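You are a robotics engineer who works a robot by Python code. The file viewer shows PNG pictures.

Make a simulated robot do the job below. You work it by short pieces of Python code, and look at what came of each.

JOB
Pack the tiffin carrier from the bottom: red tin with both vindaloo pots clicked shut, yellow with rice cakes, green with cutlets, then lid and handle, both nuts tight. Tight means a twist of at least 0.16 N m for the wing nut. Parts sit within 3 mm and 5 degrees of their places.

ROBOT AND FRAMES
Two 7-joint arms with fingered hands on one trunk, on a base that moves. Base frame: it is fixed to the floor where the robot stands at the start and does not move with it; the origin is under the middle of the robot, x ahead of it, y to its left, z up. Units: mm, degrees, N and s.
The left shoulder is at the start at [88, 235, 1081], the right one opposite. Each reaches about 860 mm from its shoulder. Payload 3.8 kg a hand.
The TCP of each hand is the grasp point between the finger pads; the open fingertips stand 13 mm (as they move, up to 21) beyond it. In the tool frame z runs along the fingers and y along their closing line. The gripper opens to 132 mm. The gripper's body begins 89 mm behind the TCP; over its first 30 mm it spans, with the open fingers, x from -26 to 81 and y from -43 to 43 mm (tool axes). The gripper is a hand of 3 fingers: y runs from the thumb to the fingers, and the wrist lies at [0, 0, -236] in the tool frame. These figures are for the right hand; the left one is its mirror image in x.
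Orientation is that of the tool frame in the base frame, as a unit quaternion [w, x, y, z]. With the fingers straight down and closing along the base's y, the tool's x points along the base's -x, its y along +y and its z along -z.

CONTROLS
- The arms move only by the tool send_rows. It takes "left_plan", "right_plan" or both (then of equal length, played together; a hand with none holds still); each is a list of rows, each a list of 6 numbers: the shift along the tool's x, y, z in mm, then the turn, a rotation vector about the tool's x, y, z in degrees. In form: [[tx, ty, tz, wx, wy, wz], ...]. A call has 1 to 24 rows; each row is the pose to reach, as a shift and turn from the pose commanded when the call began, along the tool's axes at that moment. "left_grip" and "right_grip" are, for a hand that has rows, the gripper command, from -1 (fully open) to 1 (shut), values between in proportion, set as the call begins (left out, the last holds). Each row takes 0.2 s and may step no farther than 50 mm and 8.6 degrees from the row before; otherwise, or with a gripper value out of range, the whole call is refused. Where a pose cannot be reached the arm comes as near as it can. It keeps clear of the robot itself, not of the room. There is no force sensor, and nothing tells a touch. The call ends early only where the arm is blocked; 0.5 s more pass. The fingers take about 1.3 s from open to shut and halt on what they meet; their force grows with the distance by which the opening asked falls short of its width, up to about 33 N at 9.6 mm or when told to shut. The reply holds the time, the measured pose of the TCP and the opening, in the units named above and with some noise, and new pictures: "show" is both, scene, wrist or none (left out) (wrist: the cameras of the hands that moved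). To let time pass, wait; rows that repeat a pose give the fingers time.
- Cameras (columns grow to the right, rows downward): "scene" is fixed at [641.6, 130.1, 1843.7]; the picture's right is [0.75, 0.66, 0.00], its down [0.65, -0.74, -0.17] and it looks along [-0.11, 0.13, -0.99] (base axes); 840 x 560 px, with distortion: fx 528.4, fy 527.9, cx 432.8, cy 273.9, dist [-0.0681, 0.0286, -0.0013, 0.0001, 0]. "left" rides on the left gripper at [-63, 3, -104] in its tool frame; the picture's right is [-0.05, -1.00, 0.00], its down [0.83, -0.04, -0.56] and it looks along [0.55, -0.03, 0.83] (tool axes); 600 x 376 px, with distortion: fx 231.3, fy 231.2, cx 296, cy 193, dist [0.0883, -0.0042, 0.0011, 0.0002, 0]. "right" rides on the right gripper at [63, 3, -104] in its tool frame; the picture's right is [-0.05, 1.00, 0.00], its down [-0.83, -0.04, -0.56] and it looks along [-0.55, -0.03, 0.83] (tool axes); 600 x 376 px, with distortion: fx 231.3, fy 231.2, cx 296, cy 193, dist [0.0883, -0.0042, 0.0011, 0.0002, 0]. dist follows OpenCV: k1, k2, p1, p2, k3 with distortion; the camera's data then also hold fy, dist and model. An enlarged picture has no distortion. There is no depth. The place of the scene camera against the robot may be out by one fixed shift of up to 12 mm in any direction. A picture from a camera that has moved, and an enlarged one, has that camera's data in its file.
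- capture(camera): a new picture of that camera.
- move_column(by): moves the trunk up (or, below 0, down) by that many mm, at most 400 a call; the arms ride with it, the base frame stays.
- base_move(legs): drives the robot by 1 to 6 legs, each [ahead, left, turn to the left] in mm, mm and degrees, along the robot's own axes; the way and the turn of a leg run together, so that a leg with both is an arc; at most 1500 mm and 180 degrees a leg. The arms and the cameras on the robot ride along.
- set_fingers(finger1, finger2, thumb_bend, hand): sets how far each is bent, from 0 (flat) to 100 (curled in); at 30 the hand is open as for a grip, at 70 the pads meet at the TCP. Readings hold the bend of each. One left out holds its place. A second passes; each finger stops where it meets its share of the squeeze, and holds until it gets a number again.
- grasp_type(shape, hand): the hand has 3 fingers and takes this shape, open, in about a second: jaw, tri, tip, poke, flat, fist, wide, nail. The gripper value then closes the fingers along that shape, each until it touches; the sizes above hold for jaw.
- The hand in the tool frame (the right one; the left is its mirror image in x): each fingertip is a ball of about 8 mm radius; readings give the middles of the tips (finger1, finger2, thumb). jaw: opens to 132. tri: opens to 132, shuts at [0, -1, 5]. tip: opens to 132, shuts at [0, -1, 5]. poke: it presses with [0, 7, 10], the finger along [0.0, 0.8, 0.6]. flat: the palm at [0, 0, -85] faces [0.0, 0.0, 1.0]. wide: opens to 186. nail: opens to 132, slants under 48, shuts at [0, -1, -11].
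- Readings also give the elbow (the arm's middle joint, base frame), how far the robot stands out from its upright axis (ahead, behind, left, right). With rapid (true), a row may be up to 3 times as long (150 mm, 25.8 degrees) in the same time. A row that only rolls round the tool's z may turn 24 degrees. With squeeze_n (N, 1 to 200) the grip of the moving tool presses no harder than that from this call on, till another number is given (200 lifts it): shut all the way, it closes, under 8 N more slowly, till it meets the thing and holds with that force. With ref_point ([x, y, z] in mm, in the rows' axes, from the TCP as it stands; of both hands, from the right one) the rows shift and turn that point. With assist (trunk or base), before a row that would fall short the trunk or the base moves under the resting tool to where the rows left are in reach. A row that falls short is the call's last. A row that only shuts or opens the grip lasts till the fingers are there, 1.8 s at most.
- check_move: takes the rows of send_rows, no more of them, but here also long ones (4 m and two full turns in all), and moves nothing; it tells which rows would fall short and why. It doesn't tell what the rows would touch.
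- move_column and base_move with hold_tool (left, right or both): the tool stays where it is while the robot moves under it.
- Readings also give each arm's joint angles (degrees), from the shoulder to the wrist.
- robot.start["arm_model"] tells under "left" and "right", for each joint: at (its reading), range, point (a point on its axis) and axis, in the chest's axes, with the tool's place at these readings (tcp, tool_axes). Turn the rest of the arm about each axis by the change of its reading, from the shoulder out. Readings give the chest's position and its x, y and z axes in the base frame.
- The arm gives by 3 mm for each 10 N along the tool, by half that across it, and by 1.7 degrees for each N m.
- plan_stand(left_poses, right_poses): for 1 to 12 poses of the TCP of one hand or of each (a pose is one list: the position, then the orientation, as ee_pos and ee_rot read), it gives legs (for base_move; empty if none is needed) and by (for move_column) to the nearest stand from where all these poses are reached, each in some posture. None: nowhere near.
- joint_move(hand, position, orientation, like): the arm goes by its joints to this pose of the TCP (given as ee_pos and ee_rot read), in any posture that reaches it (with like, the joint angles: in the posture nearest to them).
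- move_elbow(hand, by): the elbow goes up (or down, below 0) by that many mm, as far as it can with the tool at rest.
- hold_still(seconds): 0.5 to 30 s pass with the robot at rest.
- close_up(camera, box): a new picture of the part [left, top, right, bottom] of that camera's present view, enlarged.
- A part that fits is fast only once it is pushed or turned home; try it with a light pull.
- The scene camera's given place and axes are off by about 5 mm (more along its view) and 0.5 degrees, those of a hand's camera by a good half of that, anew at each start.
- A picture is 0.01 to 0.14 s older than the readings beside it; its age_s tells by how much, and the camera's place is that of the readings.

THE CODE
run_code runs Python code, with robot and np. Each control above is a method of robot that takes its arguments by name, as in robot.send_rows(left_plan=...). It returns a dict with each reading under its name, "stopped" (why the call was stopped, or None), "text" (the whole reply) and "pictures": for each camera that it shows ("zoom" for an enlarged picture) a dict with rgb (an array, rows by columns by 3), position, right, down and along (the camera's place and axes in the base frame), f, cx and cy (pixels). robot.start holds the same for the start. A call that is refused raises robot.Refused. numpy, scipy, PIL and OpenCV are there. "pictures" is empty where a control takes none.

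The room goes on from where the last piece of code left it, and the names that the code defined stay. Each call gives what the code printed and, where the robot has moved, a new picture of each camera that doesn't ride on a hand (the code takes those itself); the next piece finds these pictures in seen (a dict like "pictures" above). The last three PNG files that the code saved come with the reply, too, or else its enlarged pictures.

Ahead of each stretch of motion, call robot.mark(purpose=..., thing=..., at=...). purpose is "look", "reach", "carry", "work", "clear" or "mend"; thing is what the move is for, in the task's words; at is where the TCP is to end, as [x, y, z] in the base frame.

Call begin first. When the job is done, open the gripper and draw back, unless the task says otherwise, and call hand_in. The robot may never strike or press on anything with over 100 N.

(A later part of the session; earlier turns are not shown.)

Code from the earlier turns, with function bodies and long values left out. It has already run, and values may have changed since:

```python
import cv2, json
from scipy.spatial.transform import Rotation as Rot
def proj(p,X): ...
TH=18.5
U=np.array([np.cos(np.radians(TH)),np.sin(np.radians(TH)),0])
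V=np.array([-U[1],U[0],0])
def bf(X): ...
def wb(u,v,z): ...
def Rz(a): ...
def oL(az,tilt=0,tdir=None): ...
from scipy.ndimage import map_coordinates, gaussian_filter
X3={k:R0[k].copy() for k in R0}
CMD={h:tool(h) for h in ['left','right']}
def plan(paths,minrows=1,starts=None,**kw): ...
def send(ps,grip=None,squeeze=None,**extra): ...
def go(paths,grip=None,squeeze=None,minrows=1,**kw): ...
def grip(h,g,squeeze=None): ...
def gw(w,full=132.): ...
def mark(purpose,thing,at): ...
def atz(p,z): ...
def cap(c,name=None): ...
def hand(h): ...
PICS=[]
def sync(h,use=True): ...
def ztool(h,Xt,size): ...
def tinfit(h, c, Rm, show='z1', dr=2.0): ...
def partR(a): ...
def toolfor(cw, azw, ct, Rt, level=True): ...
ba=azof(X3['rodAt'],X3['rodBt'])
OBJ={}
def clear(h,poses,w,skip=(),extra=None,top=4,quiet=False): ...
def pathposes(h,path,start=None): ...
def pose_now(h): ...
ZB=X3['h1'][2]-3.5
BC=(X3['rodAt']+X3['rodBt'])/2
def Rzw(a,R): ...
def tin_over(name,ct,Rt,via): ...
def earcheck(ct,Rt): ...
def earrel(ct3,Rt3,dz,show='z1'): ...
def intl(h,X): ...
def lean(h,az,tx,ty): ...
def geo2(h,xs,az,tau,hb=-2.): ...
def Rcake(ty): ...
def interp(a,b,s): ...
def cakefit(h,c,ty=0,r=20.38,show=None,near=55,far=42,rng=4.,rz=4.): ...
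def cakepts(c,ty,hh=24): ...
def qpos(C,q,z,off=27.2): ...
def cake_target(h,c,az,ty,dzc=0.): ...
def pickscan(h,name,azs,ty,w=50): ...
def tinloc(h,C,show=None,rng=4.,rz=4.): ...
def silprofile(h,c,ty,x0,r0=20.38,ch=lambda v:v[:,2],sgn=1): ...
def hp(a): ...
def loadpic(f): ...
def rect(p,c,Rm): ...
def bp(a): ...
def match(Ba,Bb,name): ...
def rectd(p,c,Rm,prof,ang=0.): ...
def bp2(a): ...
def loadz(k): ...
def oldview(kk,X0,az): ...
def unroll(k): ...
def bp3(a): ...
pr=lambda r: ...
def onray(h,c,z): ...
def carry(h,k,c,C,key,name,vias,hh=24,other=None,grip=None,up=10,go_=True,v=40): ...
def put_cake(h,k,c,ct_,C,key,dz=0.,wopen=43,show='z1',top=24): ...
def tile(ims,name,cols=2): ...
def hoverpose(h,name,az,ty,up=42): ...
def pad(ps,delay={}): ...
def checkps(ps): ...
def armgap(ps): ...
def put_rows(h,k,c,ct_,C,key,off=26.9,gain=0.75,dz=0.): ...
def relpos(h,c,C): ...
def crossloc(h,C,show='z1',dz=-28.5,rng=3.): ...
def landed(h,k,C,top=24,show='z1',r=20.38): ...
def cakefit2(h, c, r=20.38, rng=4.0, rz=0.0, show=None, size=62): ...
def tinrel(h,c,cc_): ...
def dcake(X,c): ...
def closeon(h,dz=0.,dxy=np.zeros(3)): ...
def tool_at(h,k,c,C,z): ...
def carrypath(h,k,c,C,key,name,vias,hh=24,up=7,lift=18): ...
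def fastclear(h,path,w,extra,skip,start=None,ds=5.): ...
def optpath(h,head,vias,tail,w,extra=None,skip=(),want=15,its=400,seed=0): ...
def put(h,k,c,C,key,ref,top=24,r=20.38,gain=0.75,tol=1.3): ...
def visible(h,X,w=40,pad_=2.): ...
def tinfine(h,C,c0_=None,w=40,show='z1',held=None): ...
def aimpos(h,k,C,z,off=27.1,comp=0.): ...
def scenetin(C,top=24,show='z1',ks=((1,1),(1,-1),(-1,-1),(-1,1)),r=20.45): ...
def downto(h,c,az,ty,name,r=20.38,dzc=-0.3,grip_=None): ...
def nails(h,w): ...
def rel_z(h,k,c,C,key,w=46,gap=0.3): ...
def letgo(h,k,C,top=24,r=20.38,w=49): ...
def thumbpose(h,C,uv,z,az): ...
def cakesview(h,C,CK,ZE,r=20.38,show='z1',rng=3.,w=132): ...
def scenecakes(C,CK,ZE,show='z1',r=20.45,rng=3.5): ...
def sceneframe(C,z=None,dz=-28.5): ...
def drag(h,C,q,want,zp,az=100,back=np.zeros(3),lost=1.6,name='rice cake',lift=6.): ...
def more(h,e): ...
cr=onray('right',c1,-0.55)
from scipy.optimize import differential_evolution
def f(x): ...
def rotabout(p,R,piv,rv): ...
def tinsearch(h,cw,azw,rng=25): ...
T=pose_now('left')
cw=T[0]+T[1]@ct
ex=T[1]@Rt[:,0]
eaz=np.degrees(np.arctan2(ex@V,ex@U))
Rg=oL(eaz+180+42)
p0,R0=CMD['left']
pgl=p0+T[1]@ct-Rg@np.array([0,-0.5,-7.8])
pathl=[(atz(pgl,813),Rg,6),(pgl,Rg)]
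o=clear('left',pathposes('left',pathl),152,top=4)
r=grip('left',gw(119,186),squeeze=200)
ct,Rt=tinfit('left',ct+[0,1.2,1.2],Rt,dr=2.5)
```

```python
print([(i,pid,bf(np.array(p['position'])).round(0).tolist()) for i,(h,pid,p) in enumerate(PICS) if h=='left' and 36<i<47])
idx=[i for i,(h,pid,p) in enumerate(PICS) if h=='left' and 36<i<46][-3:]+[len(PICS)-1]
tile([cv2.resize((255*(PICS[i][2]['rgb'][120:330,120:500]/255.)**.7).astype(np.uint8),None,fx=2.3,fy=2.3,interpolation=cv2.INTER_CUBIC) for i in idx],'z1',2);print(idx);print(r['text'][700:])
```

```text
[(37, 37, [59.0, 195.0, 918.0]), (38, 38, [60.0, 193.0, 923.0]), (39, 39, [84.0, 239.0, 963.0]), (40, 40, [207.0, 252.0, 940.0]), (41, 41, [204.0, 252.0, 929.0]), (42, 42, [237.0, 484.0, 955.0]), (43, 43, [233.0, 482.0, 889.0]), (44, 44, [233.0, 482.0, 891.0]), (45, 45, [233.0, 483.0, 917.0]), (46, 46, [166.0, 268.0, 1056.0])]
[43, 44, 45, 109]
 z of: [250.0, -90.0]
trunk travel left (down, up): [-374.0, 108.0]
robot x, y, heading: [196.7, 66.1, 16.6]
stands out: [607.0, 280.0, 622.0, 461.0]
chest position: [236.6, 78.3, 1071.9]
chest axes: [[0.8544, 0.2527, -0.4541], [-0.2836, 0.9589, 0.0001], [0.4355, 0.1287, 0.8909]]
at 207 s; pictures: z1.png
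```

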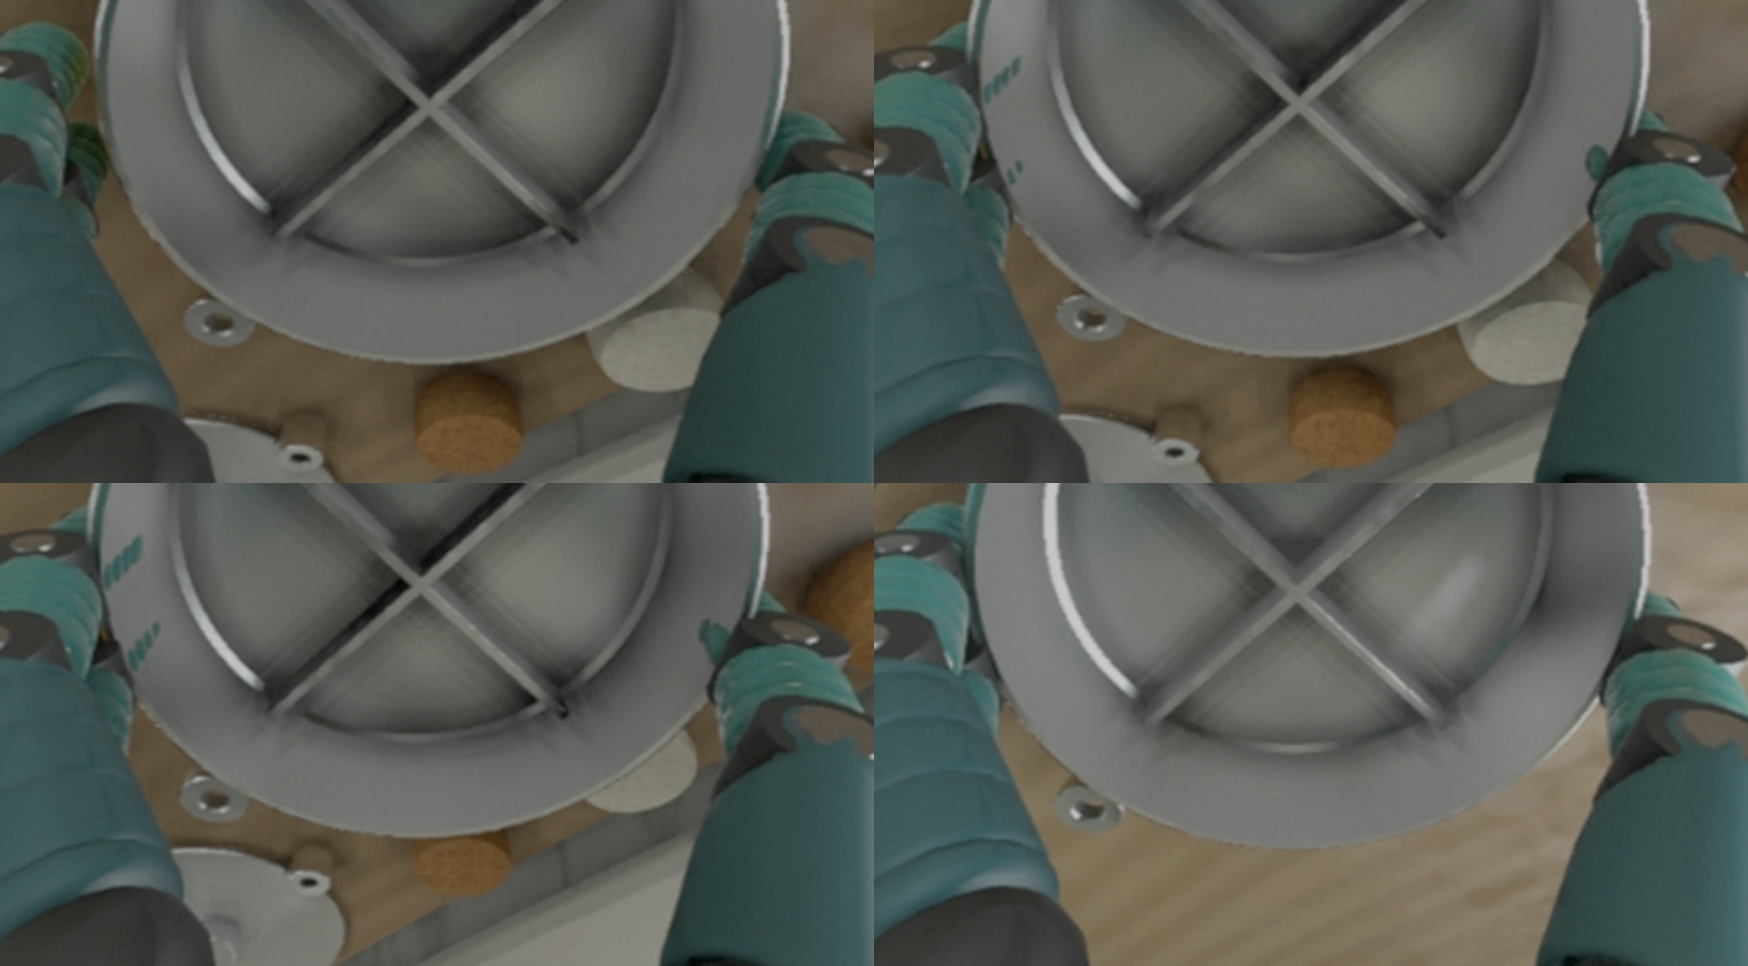

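```python
r=grip('left',gw(115,186),squeeze=200);hand('left');sync('left',False)
ct,Rt=tinfit('left',ct,Rt,dr=2.5)
```

```text
left at [ 88.7 641.9 784.6] err [-1.53 -1.68 -0.76] [ 0.03  0.06 -0.02] w 138.7 q [84.0, 111.3, -77.9, 128.8, -88.7, 63.1, 81.6]
left clock 207.3 w 138.7 bend [27.0, 28.0, 30.0] [[-11.5, 77.5, 3.1], [12.1, 76.4, 3.4], [-0.1, -77.7, 2.2]]
left cam [-1.2  -0.73 -0.18] read [-1.53 -1.68 -0.76] rot [ 0.04  0.1  -0.05]
  fit [(60, 50, -0.02), (60, 49, 0.04), (32, 29, -0.01), (40, 34, 0.1), (94, 72, -0.02)]
  in tool [ 1.02 -0.44 -7.35] up [0.0079, -0.0164, -0.9998] ear az 41.76
at 207 s; pictures: scene, z1.png
```

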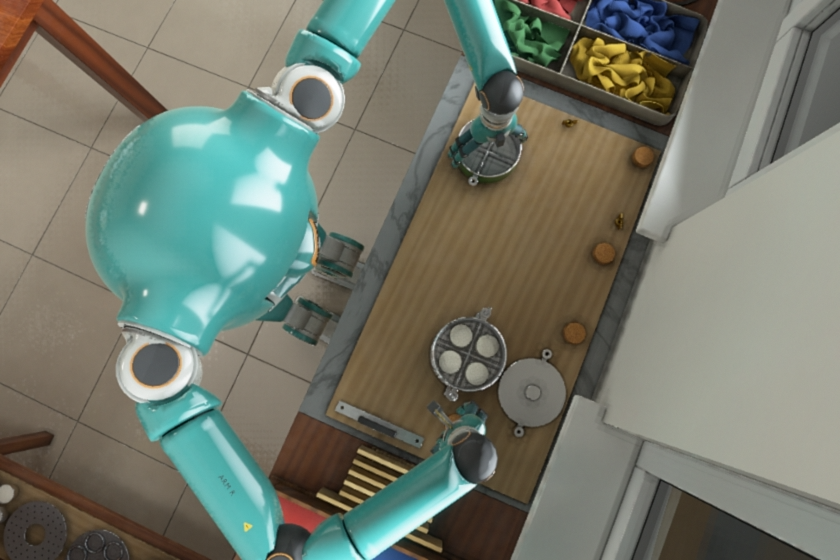

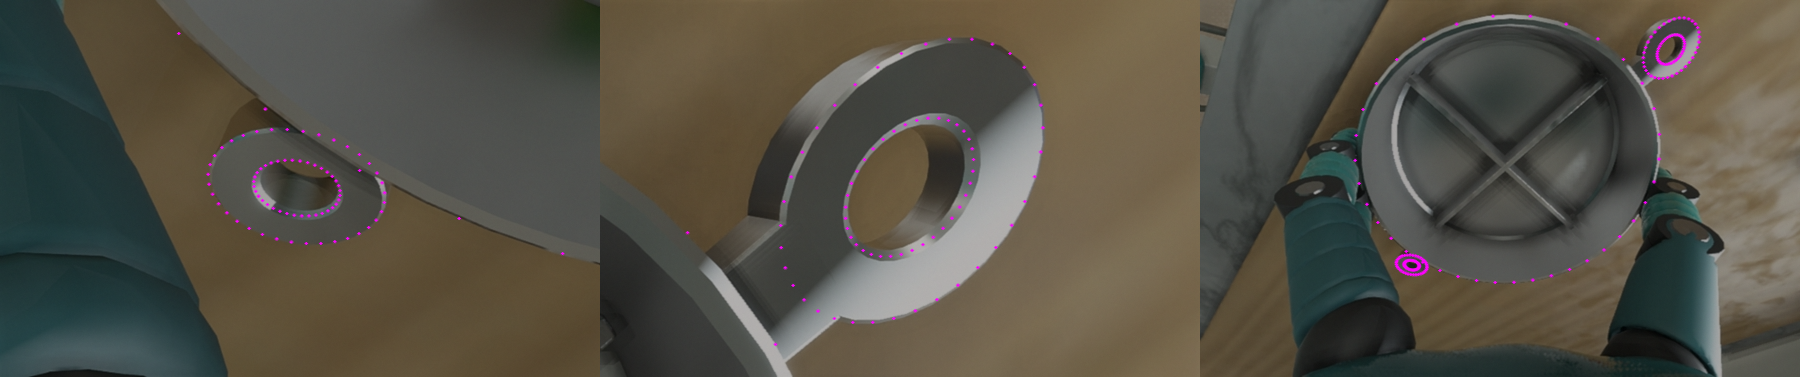

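```python
p0,R0=CMD['left'];mark('mend','green tin',p0+[0,0,6])
send({'left':[(p0+[0,0,1],R0),(p0+[0,0,4],R0),(p0+[0,0,6],R0)]},grip={'left':gw(148,186)},squeeze=200);hand('left');sync('left')
ct,Rt=tinfit('left',ct+[0,0,5],Rt,dr=2.5,show=None)
if abs(ct[1]+.5)<2.2 and -4<ct[2]<1:
    r=grip('left',gw(119,186),squeeze=200);hand('left');sync('left',False);ct,Rt=tinfit('left',ct+[0,0,1],Rt,dr=2.5)
```

```text
left at [ 88.7 644.9 789.5] err [-2.43  1.22 -1.86] [ 0.03  0.06 -0.02] w 147.0 q [84.4, 111.7, -77.3, 128.6, -87.8, 63.9, 81.0]
left clock 208.4 w 147.0 bend [23.0, 24.0, 22.0] [[-12.3, 81.8, 1.2], [12.7, 80.6, 1.4], [-0.2, -84.4, -1.7]]
left cam [ 0.56 -0.21  0.11] read [-2.43  1.22 -1.86] rot [ 0.1   0.13 -0.1 ]
  fit [(60, 59, -0.04), (60, 45, -0.0), (34, 30, -0.02), (40, 33, 0.07), (87, 74, 0.03)]
  in tool [ 0.78  1.63 -1.92] up [-0.0047, 0.0017, -1.0] ear az 41.65
left at [ 91.  643.4 792.3] err [0.34 0.44 0.94] [ 0.33 -0.06 -0.02] w 126.2 q [84.4, 111.8, -77.3, 128.9, -88.1, 63.8, 81.4]
left clock 209.7 w 126.2 bend [32.0, 31.0, 31.0] [[-11.4, 71.6, 3.8], [12.2, 72.5, 5.0], [0.0, -75.4, 4.0]]
left cam [1.89 1.6  0.2 ] read [0.34 0.44 0.94] rot [ 0.36 -0.11 -0.02]
  fit [(60, 51, 0.04), (60, 60, 0.03), (35, 29, -0.07), (34, 26, 0.11), (92, 50, -0.13)]
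  in tool [ 1.01 -0.69 -1.28] up [0.0134, -0.0271, -0.9995] ear az 41.7
at 210 s; pictures: scene, z1.png
```

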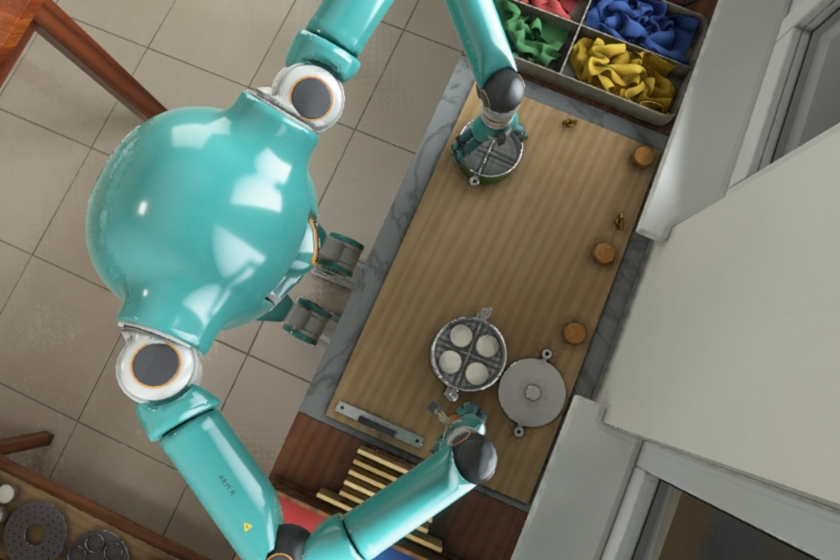

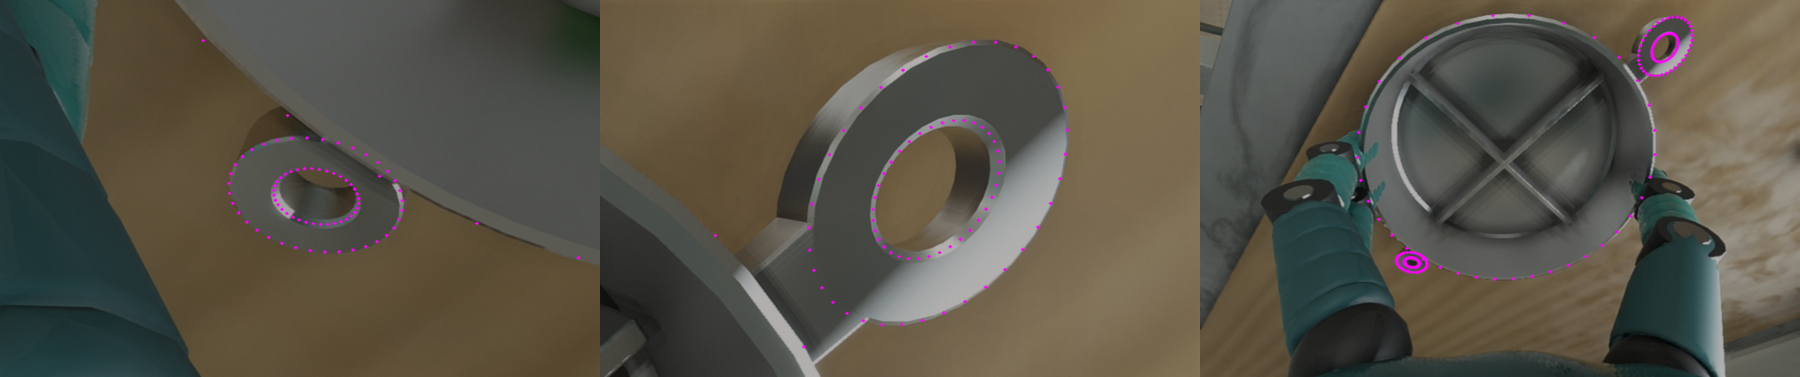

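```python
pl0,Rl0=CMD['left'];pr0,Rr0=CMD['right'];OBJ.pop('cut1',None)
pathr=[(wb(275,85,835),Rr0,25),(wb(310,85,880),lean('right',150,0,6))];o=clear('right',pathposes('right',pathr),38,extra=cakepts(cr,6,20));assert o[0][1]>5
ps=pad({'left':[(pl0+[0,0,d],Rl0) for d in (2,5,10,17,24,27)],'right':plan({'right':pathr},v=30)['right']});assert checkps(ps)
mark('carry','green tin',atz(BC,890));send(ps);hand('left');hand('right');sync('left');sync('right')
ct,Rt=tinfit('left',ct,Rt,dr=2.5)
```

```text
clear right [('rodAt', 7.7), ('yel', 15.3), ('yelE1', 18.4), ('stack', 18.9)]
6 rows; every row is in reach
left at [ 90.8 643.7 818.7] err [0.04 0.64 0.34] [-0.    0.03 -0.02] w 126.4 q [86.3, 113.5, -74.8, 129.0, -84.2, 67.3, 79.7]
right at [309.6  87.5 881.4] err [-1.19  2.27  1.4 ] [-0.27 -0.21  0.14] w 36.9 q [111.8, 50.8, -72.2, 71.0, 98.2, -94.6, -16.7]
left clock 211.4 w 126.4 bend [32.0, 31.0, 31.0] [[-11.4, 71.6, 3.8], [11.9, 73.4, 4.8], [0.0, -75.4, 4.0]]
right clock 211.4 w 36.9 bend [59.0, 59.0, 59.0] [[11.3, 26.1, 5.0], [-11.3, 26.3, 4.5], [0.3, -26.1, 4.3]]
left cam [1.28 0.12 0.28] read [0.04 0.64 0.34] rot [ 0.1   0.05 -0.02]
right cam [-1.19  0.32  2.81] read [-1.19  2.27  1.4 ] rot [-0.28 -0.19  0.1 ]
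  fit [(58, 51, 0.04), (60, 58, -0.0), (35, 28, -0.11), (39, 37, 0.21), (130, 95, -0.16)]
  in tool [ 0.72 -1.19 -0.52] up [0.0148, -0.0285, -0.9995] ear az 42.03
at 211 s; pictures: scene, z1.png
```

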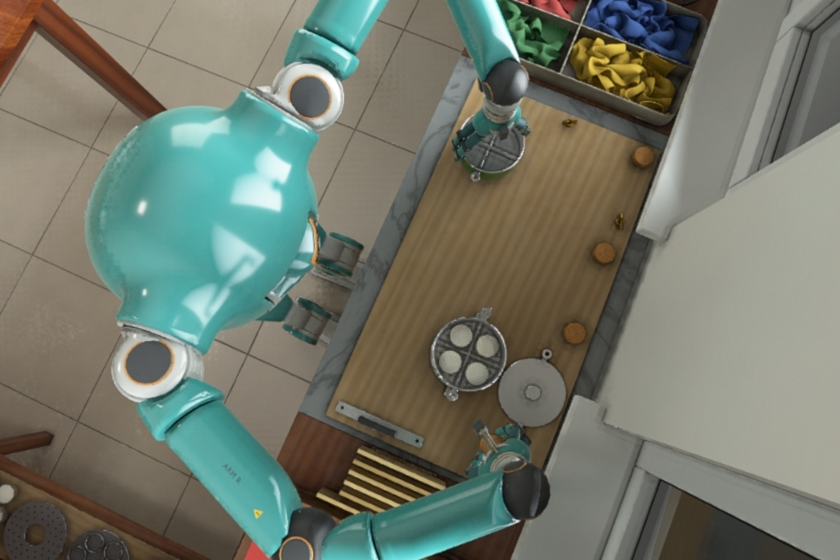

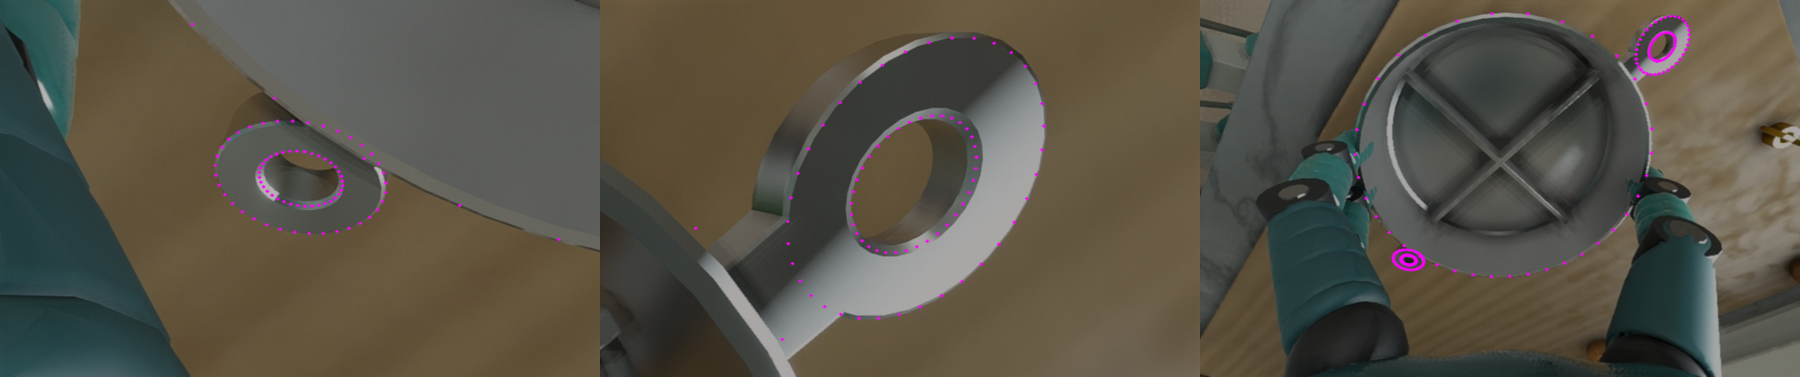

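```python
p0,R0=CMD['left'];pp,Rp=toolfor(atz(BC,957),ba+180,ct,Rt)
via=[(atz(p0+0.12*(pp-p0),900),R0,50),(atz(p0+0.5*(pp-p0),995),Rp,60)]
ct,Rt=tin_over('green tin',ct,Rt,via)
eA,zb,eBw=earcheck(ct,Rt)
```

```text
clear left [('rodAt', 10.8), ('rodBt', 11.3), ('board', 24.0), ('yel', 56.2), ('yelE2', 65.2)]
18 rows; every row is in reach
left fingertips at the last pose, as now bent (base frame): [[628.0, 134.0, 952.0], [648.0, 120.0, 951.0], [711.0, 255.0, 952.0]]
left at [208.1 225.1 956.1] err [-1.11  1.94 -0.38] [ 0.11 -0.03 -0.34] w 125.9 q [125.0, 38.9, -71.1, 88.1, -78.6, 97.3, 121.4]
left clock 215.5 w 125.9 bend [32.0, 31.0, 31.0] [[-11.4, 71.6, 3.8], [11.9, 73.4, 4.8], [0.0, -75.4, 4.0]]
left cam [0.21 2.32 0.62] read [-1.11  1.94 -0.38] rot [ 0.15 -0.01 -0.31]
  fit [(60, 47, 0.01), (60, 56, 0.03), (38, 36, 0.05), (34, 34, -0.11), (124, 107, 0.01)]
  in tool [ 1.16 -0.43 -1.17] up [0.0235, -0.0216, -0.9995] ear az 41.56
A: scene [-0.24  0.57 16.41] 9.464083581582665 77 hand [ 0.02  0.03 16.41]
B: hand [-0.46 -0.08 17.35]
at 215 s; pictures: scene, z1.png
```

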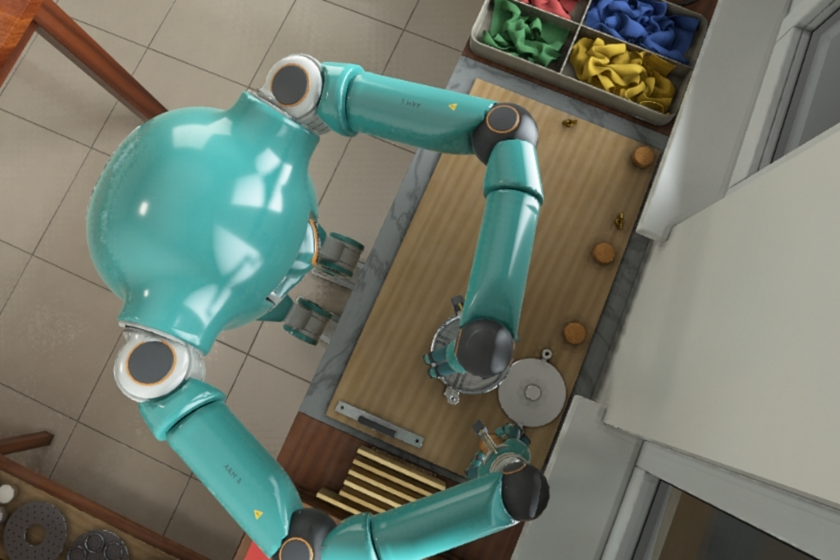

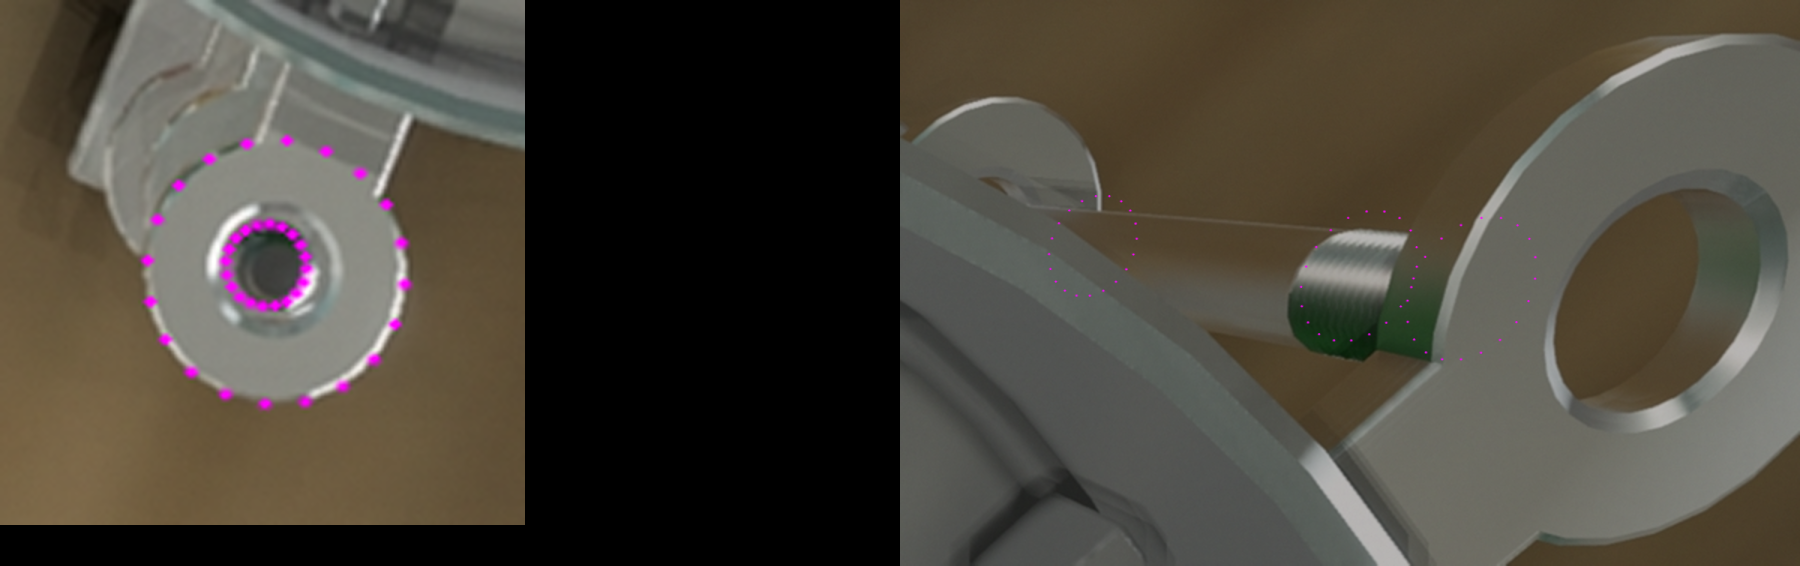

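```python
p0,R0=CMD['left'];d=np.array([0.5,-0.45,0]);R1=Rzw(-0.25,R0)
send({'left':[(p0+d-[0,0,dz],R1) for dz in (3,8,12,16,20,24,28)]});hand('left');sync('left',False)
ct2,Rt2=tinfit('left',ct,Rt,dr=2)
```

```text
left at [209.8 222.2 927.9] err [ 0.99 -0.1  -0.57] [ 0.04 -0.14 -0.01] w 126.4 q [122.6, 38.2, -72.4, 89.2, -80.8, 94.9, 122.1]
left clock 217.2 w 126.4 bend [32.0, 31.0, 31.0] [[-12.2, 71.8, 4.4], [11.9, 73.4, 4.8], [0.1, -74.1, 3.7]]
left cam [1.49 0.51 1.34] read [ 0.99 -0.1  -0.57] rot [ 0.11 -0.13  0.07]
  fit [(30, 11, -0.1), (52, 52, 0.02), (21, 17, 0.05), (37, 36, -0.13), (99, 87, 0.03)]
  in tool [ 1.2  -0.24  0.72] up [-0.0358, 0.0145, -0.9993] ear az 41.82
at 217 s; pictures: scene, z1.png
```

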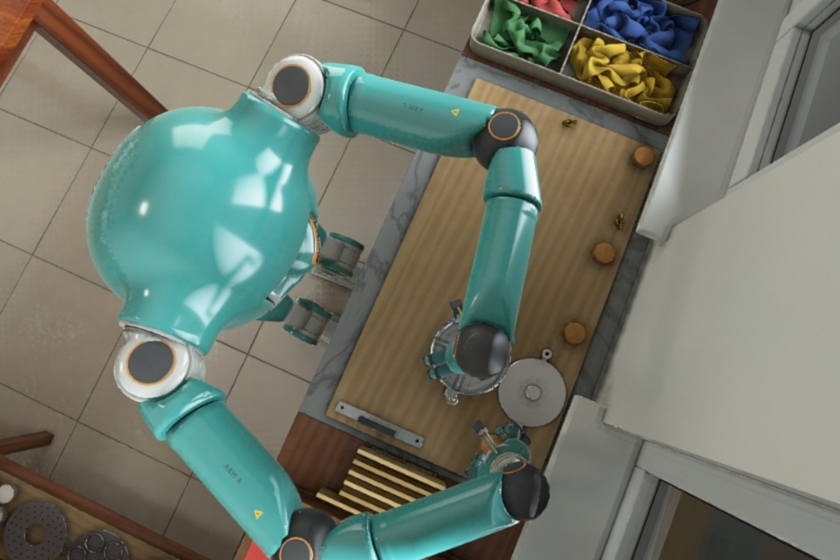

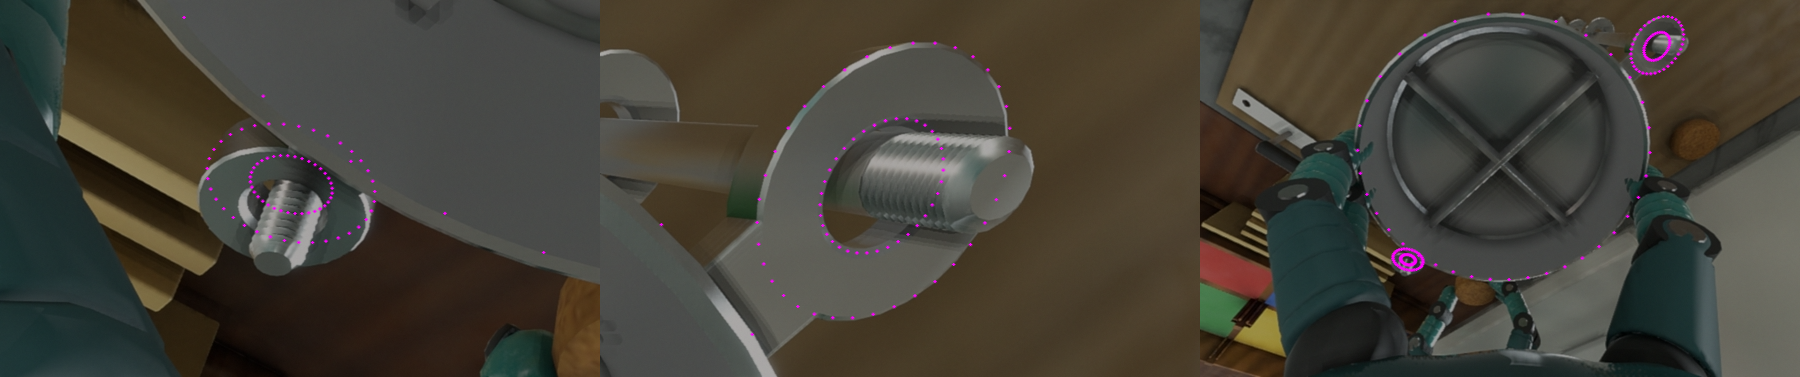

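```python
def tinsearch6(h,c,az,rng=5,tr=7):
    z=ztool(h,np.array(c)+[0,0,3],200);im=gaussian_filter(z['rgb'].astype(float),(.8,.8,0));gy_,gx_=np.gradient(im,axis=(0,1));G=np.minimum(np.sqrt((gx_**2+gy_**2).sum(2)),12)
    A=np.radians(np.arange(0,360,4));pts=np.vstack([np.c_[67.9*np.cos(A),67.9*np.sin(A),6+0*A]]+[np.c_[s*82+9.4*np.cos(A[::2]),9.4*np.sin(A[::2]),0*A[::2]] for s in (1,-1)])
    mk=lambda x:partR(x[5])@Rot.from_rotvec(np.radians([x[3],x[4],0])).as_matrix()
    def f(x): uv=proj(z,x[:3]+pts@mk(x).T);return -map_coordinates(G,[uv[:,1],uv[:,0]],order=1).mean()
    s=differential_evolution(f,[(c[0]-rng,c[0]+rng),(c[1]-rng,c[1]+rng),(c[2]-rng,c[2]+rng),(-tr,tr),(-tr,tr),(az-2,az+2)],seed=1,popsize=25,maxiter=200,tol=1e-4);print(s.x,s.fun)
    return tinfit(h,s.x[:3],mk(s.x),dr=1.2)
ct2,Rt2=tinsearch6('left',ct,41.8);T=pose_now('left')
for s_,k in ((1,'rodAt'),(-1,'rodBt')): e=T[0]+T[1]@(ct2+Rt2@[82*s_,0,0]);print(k,bf(e),bf(X3[k]))
up=T[1]@Rt2[:,2];print('up board',up@U,up@V)
```

```text
[ 1.29  0.27 -1.23  0.67 -1.67 41.72] -10.907860543788141
  fit [(54, 47, 0.05), (53, 52, 0.04), (27, 24, -0.12), (38, 37, -0.11), (125, 115, 0.03)]
  in tool [ 1.32 -0.04 -1.21] up [-0.0287, -0.0166, -0.9995] ear az 41.67
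rodAt [210.41 139.49 932.52] [209.46 141.23 940.81]
rodBt [211.07 303.41 927.47] [210.39 305.17 940.81]
up board -0.009489409723473374 0.030812033768559566
at 217 s; pictures: z1.png
```

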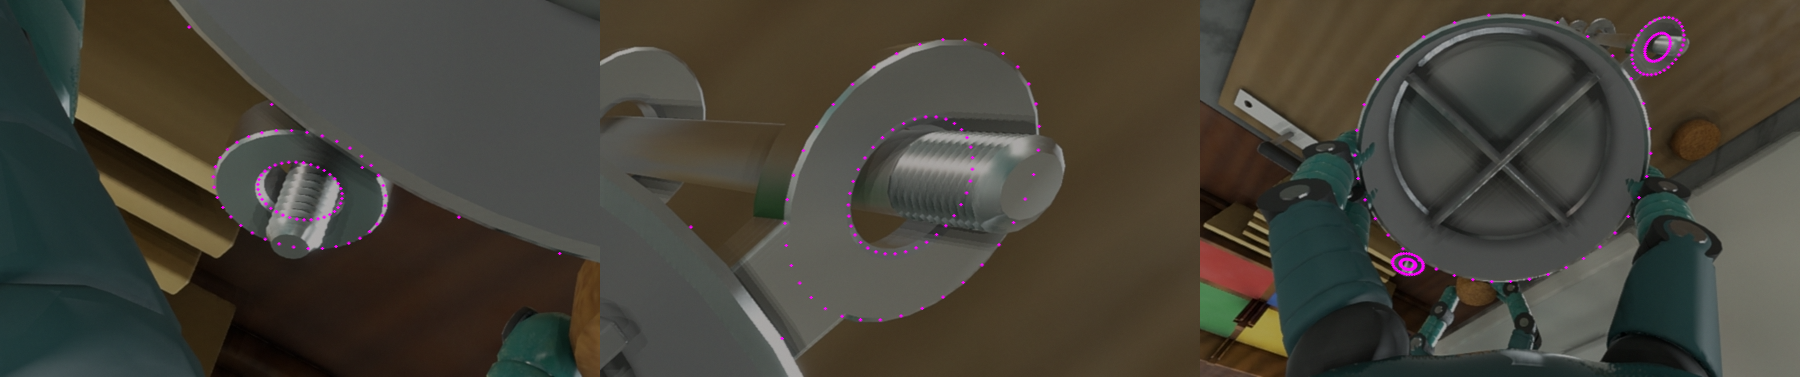

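```python
p0,R0=CMD['left'];u_=np.array([0,0,1.])-0.016*U+0.026*V;axv=np.cross(u_,[0,0,1]);R1=Rot.from_rotvec(axv).as_matrix()@R0;p1=p0+1.0*V-0.3*U
ps=[(atz(p0+(p1-p0)*s,z_),interp((p0,R0),(p1,R1),s)[1]) for s,z_ in ((.6,p0[2]-2),(1,p0[2]-7),(1,p0[2]-14),(1,p0[2]-21),(1,902),(1,899.5),(1,898))]
mark('carry','green tin',ps[-1][0]);send({'left':ps});hand('left');sync('left',False)
ct3,Rt3=tinsearch6('left',ct2,41.7,3,5);T=pose_now('left')
for s_,k in ((1,'rodAt'),(-1,'rodBt')): e=T[0]+T[1]@(ct3+Rt3@[82*s_,0,0]);print(k,bf(e))
up=T[1]@Rt3[:,2];print('up board',up@U,up@V);earrel(ct3,Rt3,42.3,show='z2')
```

```text
left at [207.5 223.2 900. ] err [-0.91 -0.65  2.  ] [ 0.05 -0.36  0.1 ] w 126.5 q [120.6, 36.8, -74.3, 88.8, -82.5, 93.8, 122.2]
left clock 219.0 w 126.5 bend [32.0, 30.0, 31.0] [[-12.2, 71.8, 4.4], [11.6, 74.3, 5.0], [0.1, -74.1, 3.7]]
left cam [ 1.65 -0.53  2.93] read [-0.91 -0.65  2.  ] rot [ 0.09 -0.36  0.09]
[ 1.32  0.4  -1.11  0.64 -1.38 41.67] -10.767200330966963
  fit [(51, 48, 0.05), (52, 51, 0.0), (33, 31, 0.02), (32, 29, -0.16), (123, 106, 0.04)]
  in tool [ 1.39  0.16 -1.16] up [-0.0232, -0.0127, -0.9997] ear az 41.61
rodAt [209.31 139.85 901.07]
rodBt [209.67 303.85 901.12]
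up board 0.00341665500445711 -0.00030323551563022385
  fit [(59, 50, 0.01), (48, 41, -0.11)]
upper-lower ear (board) [-0.58 -0.41 38.95] [210.25 304.26 862.18] [209.67 303.85 901.12]
at 219 s; pictures: scene, z1.png, z2.png
```

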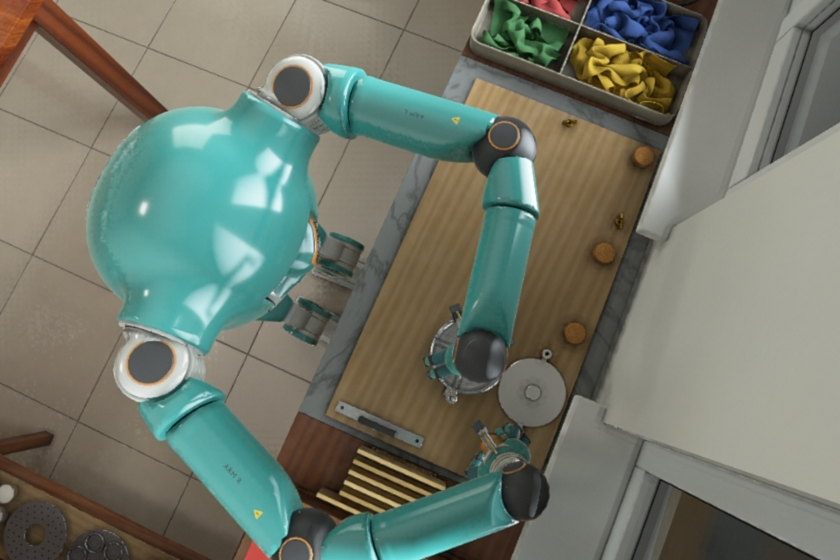

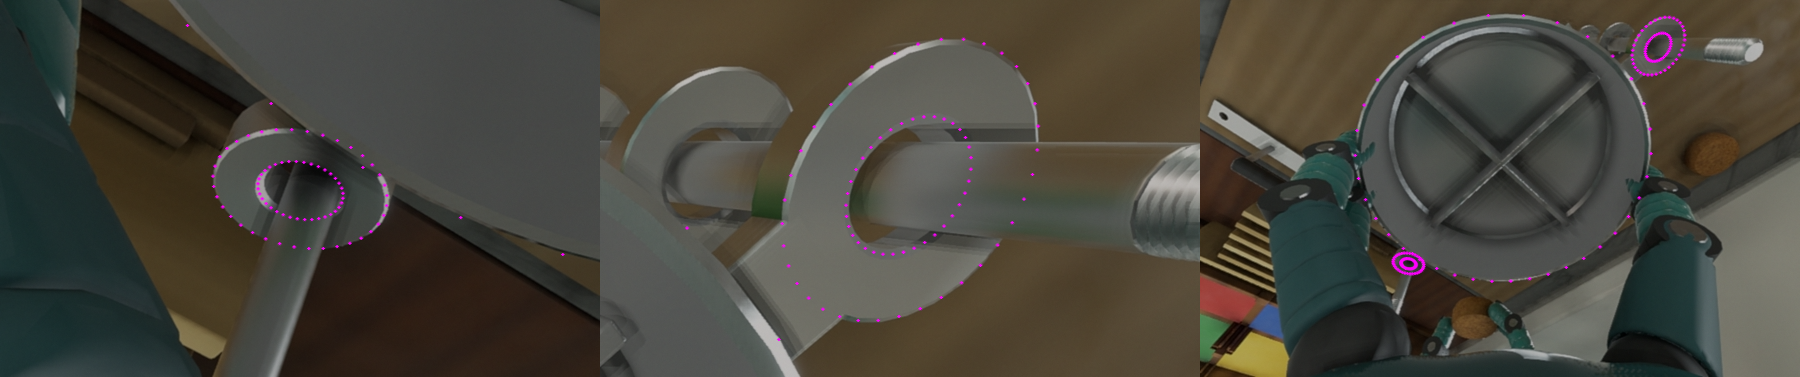

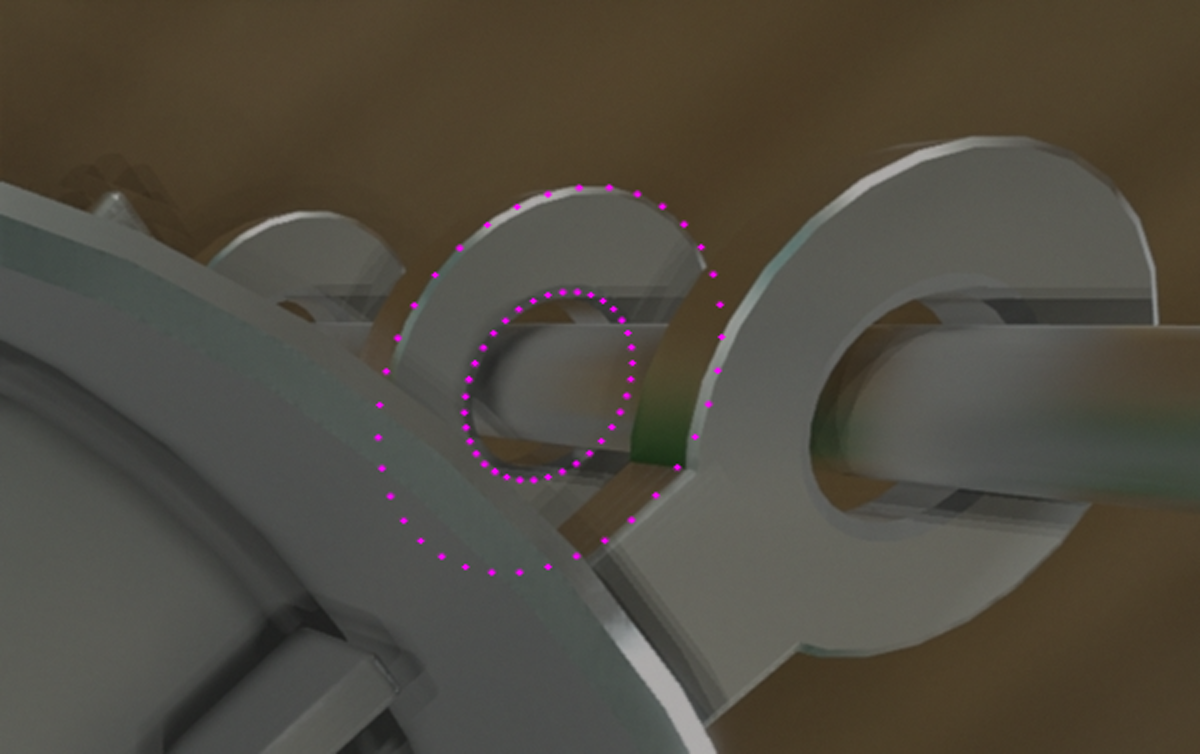

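```python
import inspect
sc=robot.capture(camera='scene')['pictures']['scene']
from PIL import Image
Image.fromarray(sc['rgb']).resize((1260,840)).save('s.png')
tile([cap('left')['rgb'],cap('right')['rgb']],'z1',2)
```

```text
at 219 s; pictures: s.png, z1.png
```

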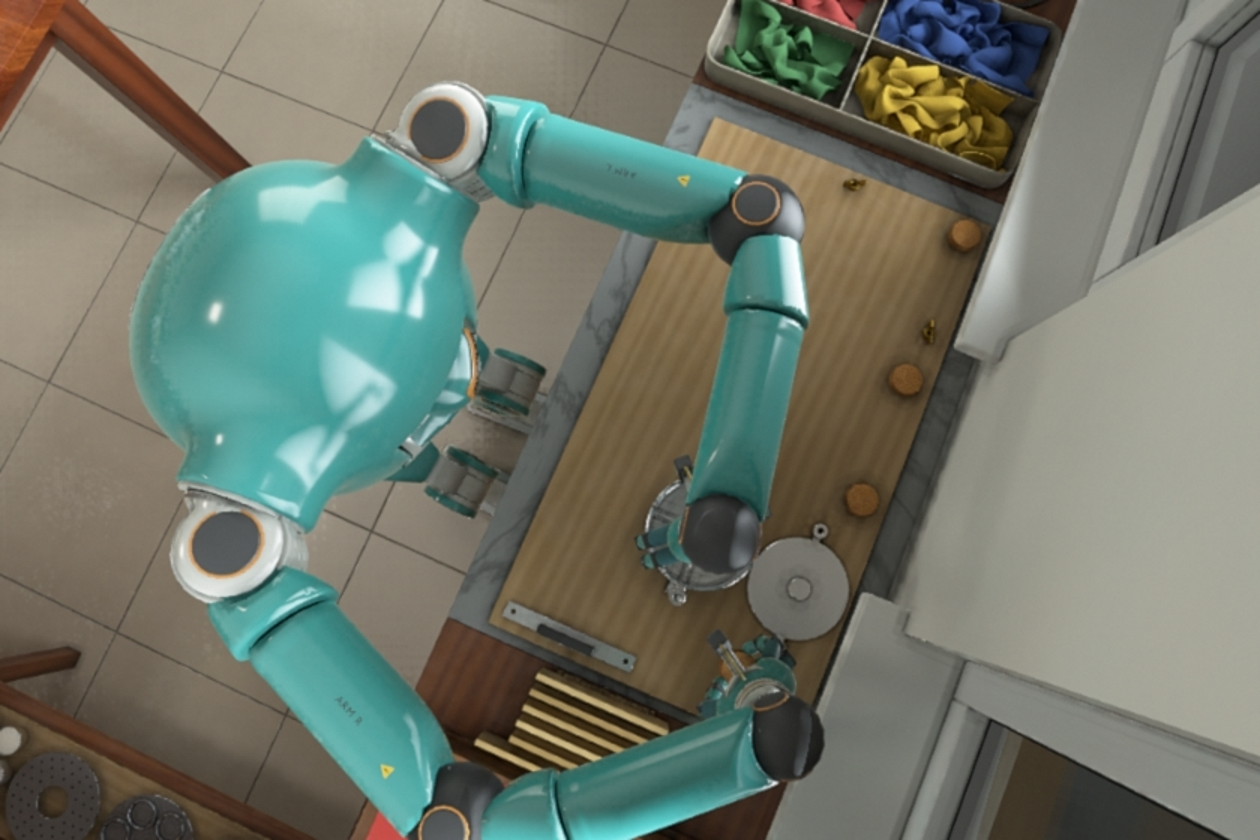

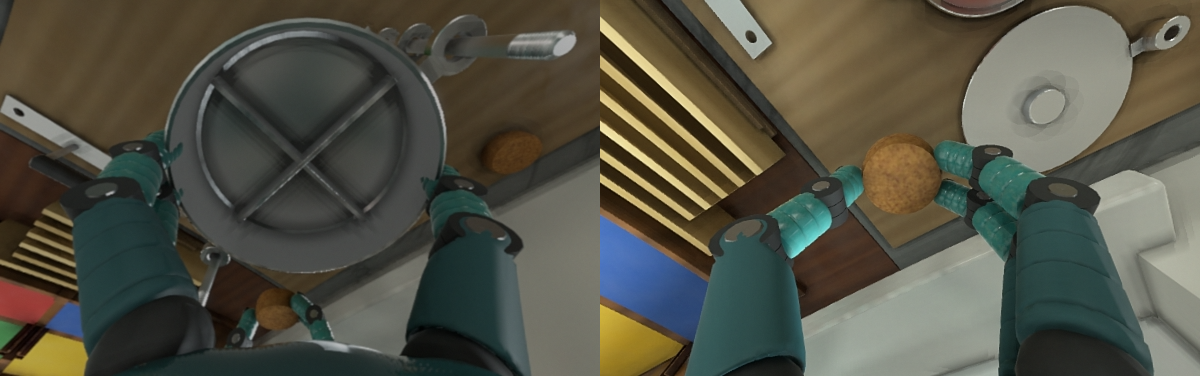

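```python
p0,R0=CMD['left']
rows=[(atz(p0,z),R0) for z in (900,900.5,901,904,916,934)]
mark('clear','green tin',rows[-1][0])
send({'left':rows},grip={'left':gw(152,186)});hand('left');sync('left')
GC=wb(209.5,222,906.5)
tz=tinfine('left',GC,w=150)
T=pose_now('left');print('green',bf(T[0]+T[1]@tz))
tile([cap('left')['rgb']],'z2',1)
```

```text
left at [207.4 222.2 934.8] err [-0.61 -1.65  0.8 ] [-0.03 -0.22 -0.01] w 151.1 q [123.5, 37.2, -72.4, 87.3, -79.7, 96.9, 121.6]
left clock 220.5 w 151.1 bend [21.0, 21.0, 17.0] [[-12.1, 84.2, -1.6], [11.9, 84.5, -0.9], [-0.2, -85.0, -2.0]]
left cam [-0.41 -1.67  0.76] read [-0.61 -1.65  0.8 ] rot [-0.03 -0.16  0.06]
  fit [(19, 14, -0.06), (16, 16, -0.0), (30, 30, 0.01), (25, 24, 0.01), (30, 30, -0.01), (30, 30, -0.02), (30, 30, -0.02), (30, 30, 0.01), (29, 28, 0.01), (30, 22, -0.03), (30, 30, 0.01), (18, 18, -0.0), (43, 43, 0.07), (39, 26, -0.07)]
  tin in tool [ 2.46 -0.96 28.24] board shift [ 0.54  0.47 -0.53]
green [210.04 222.47 905.97]
at 220 s; pictures: scene, z1.png, z2.png
```

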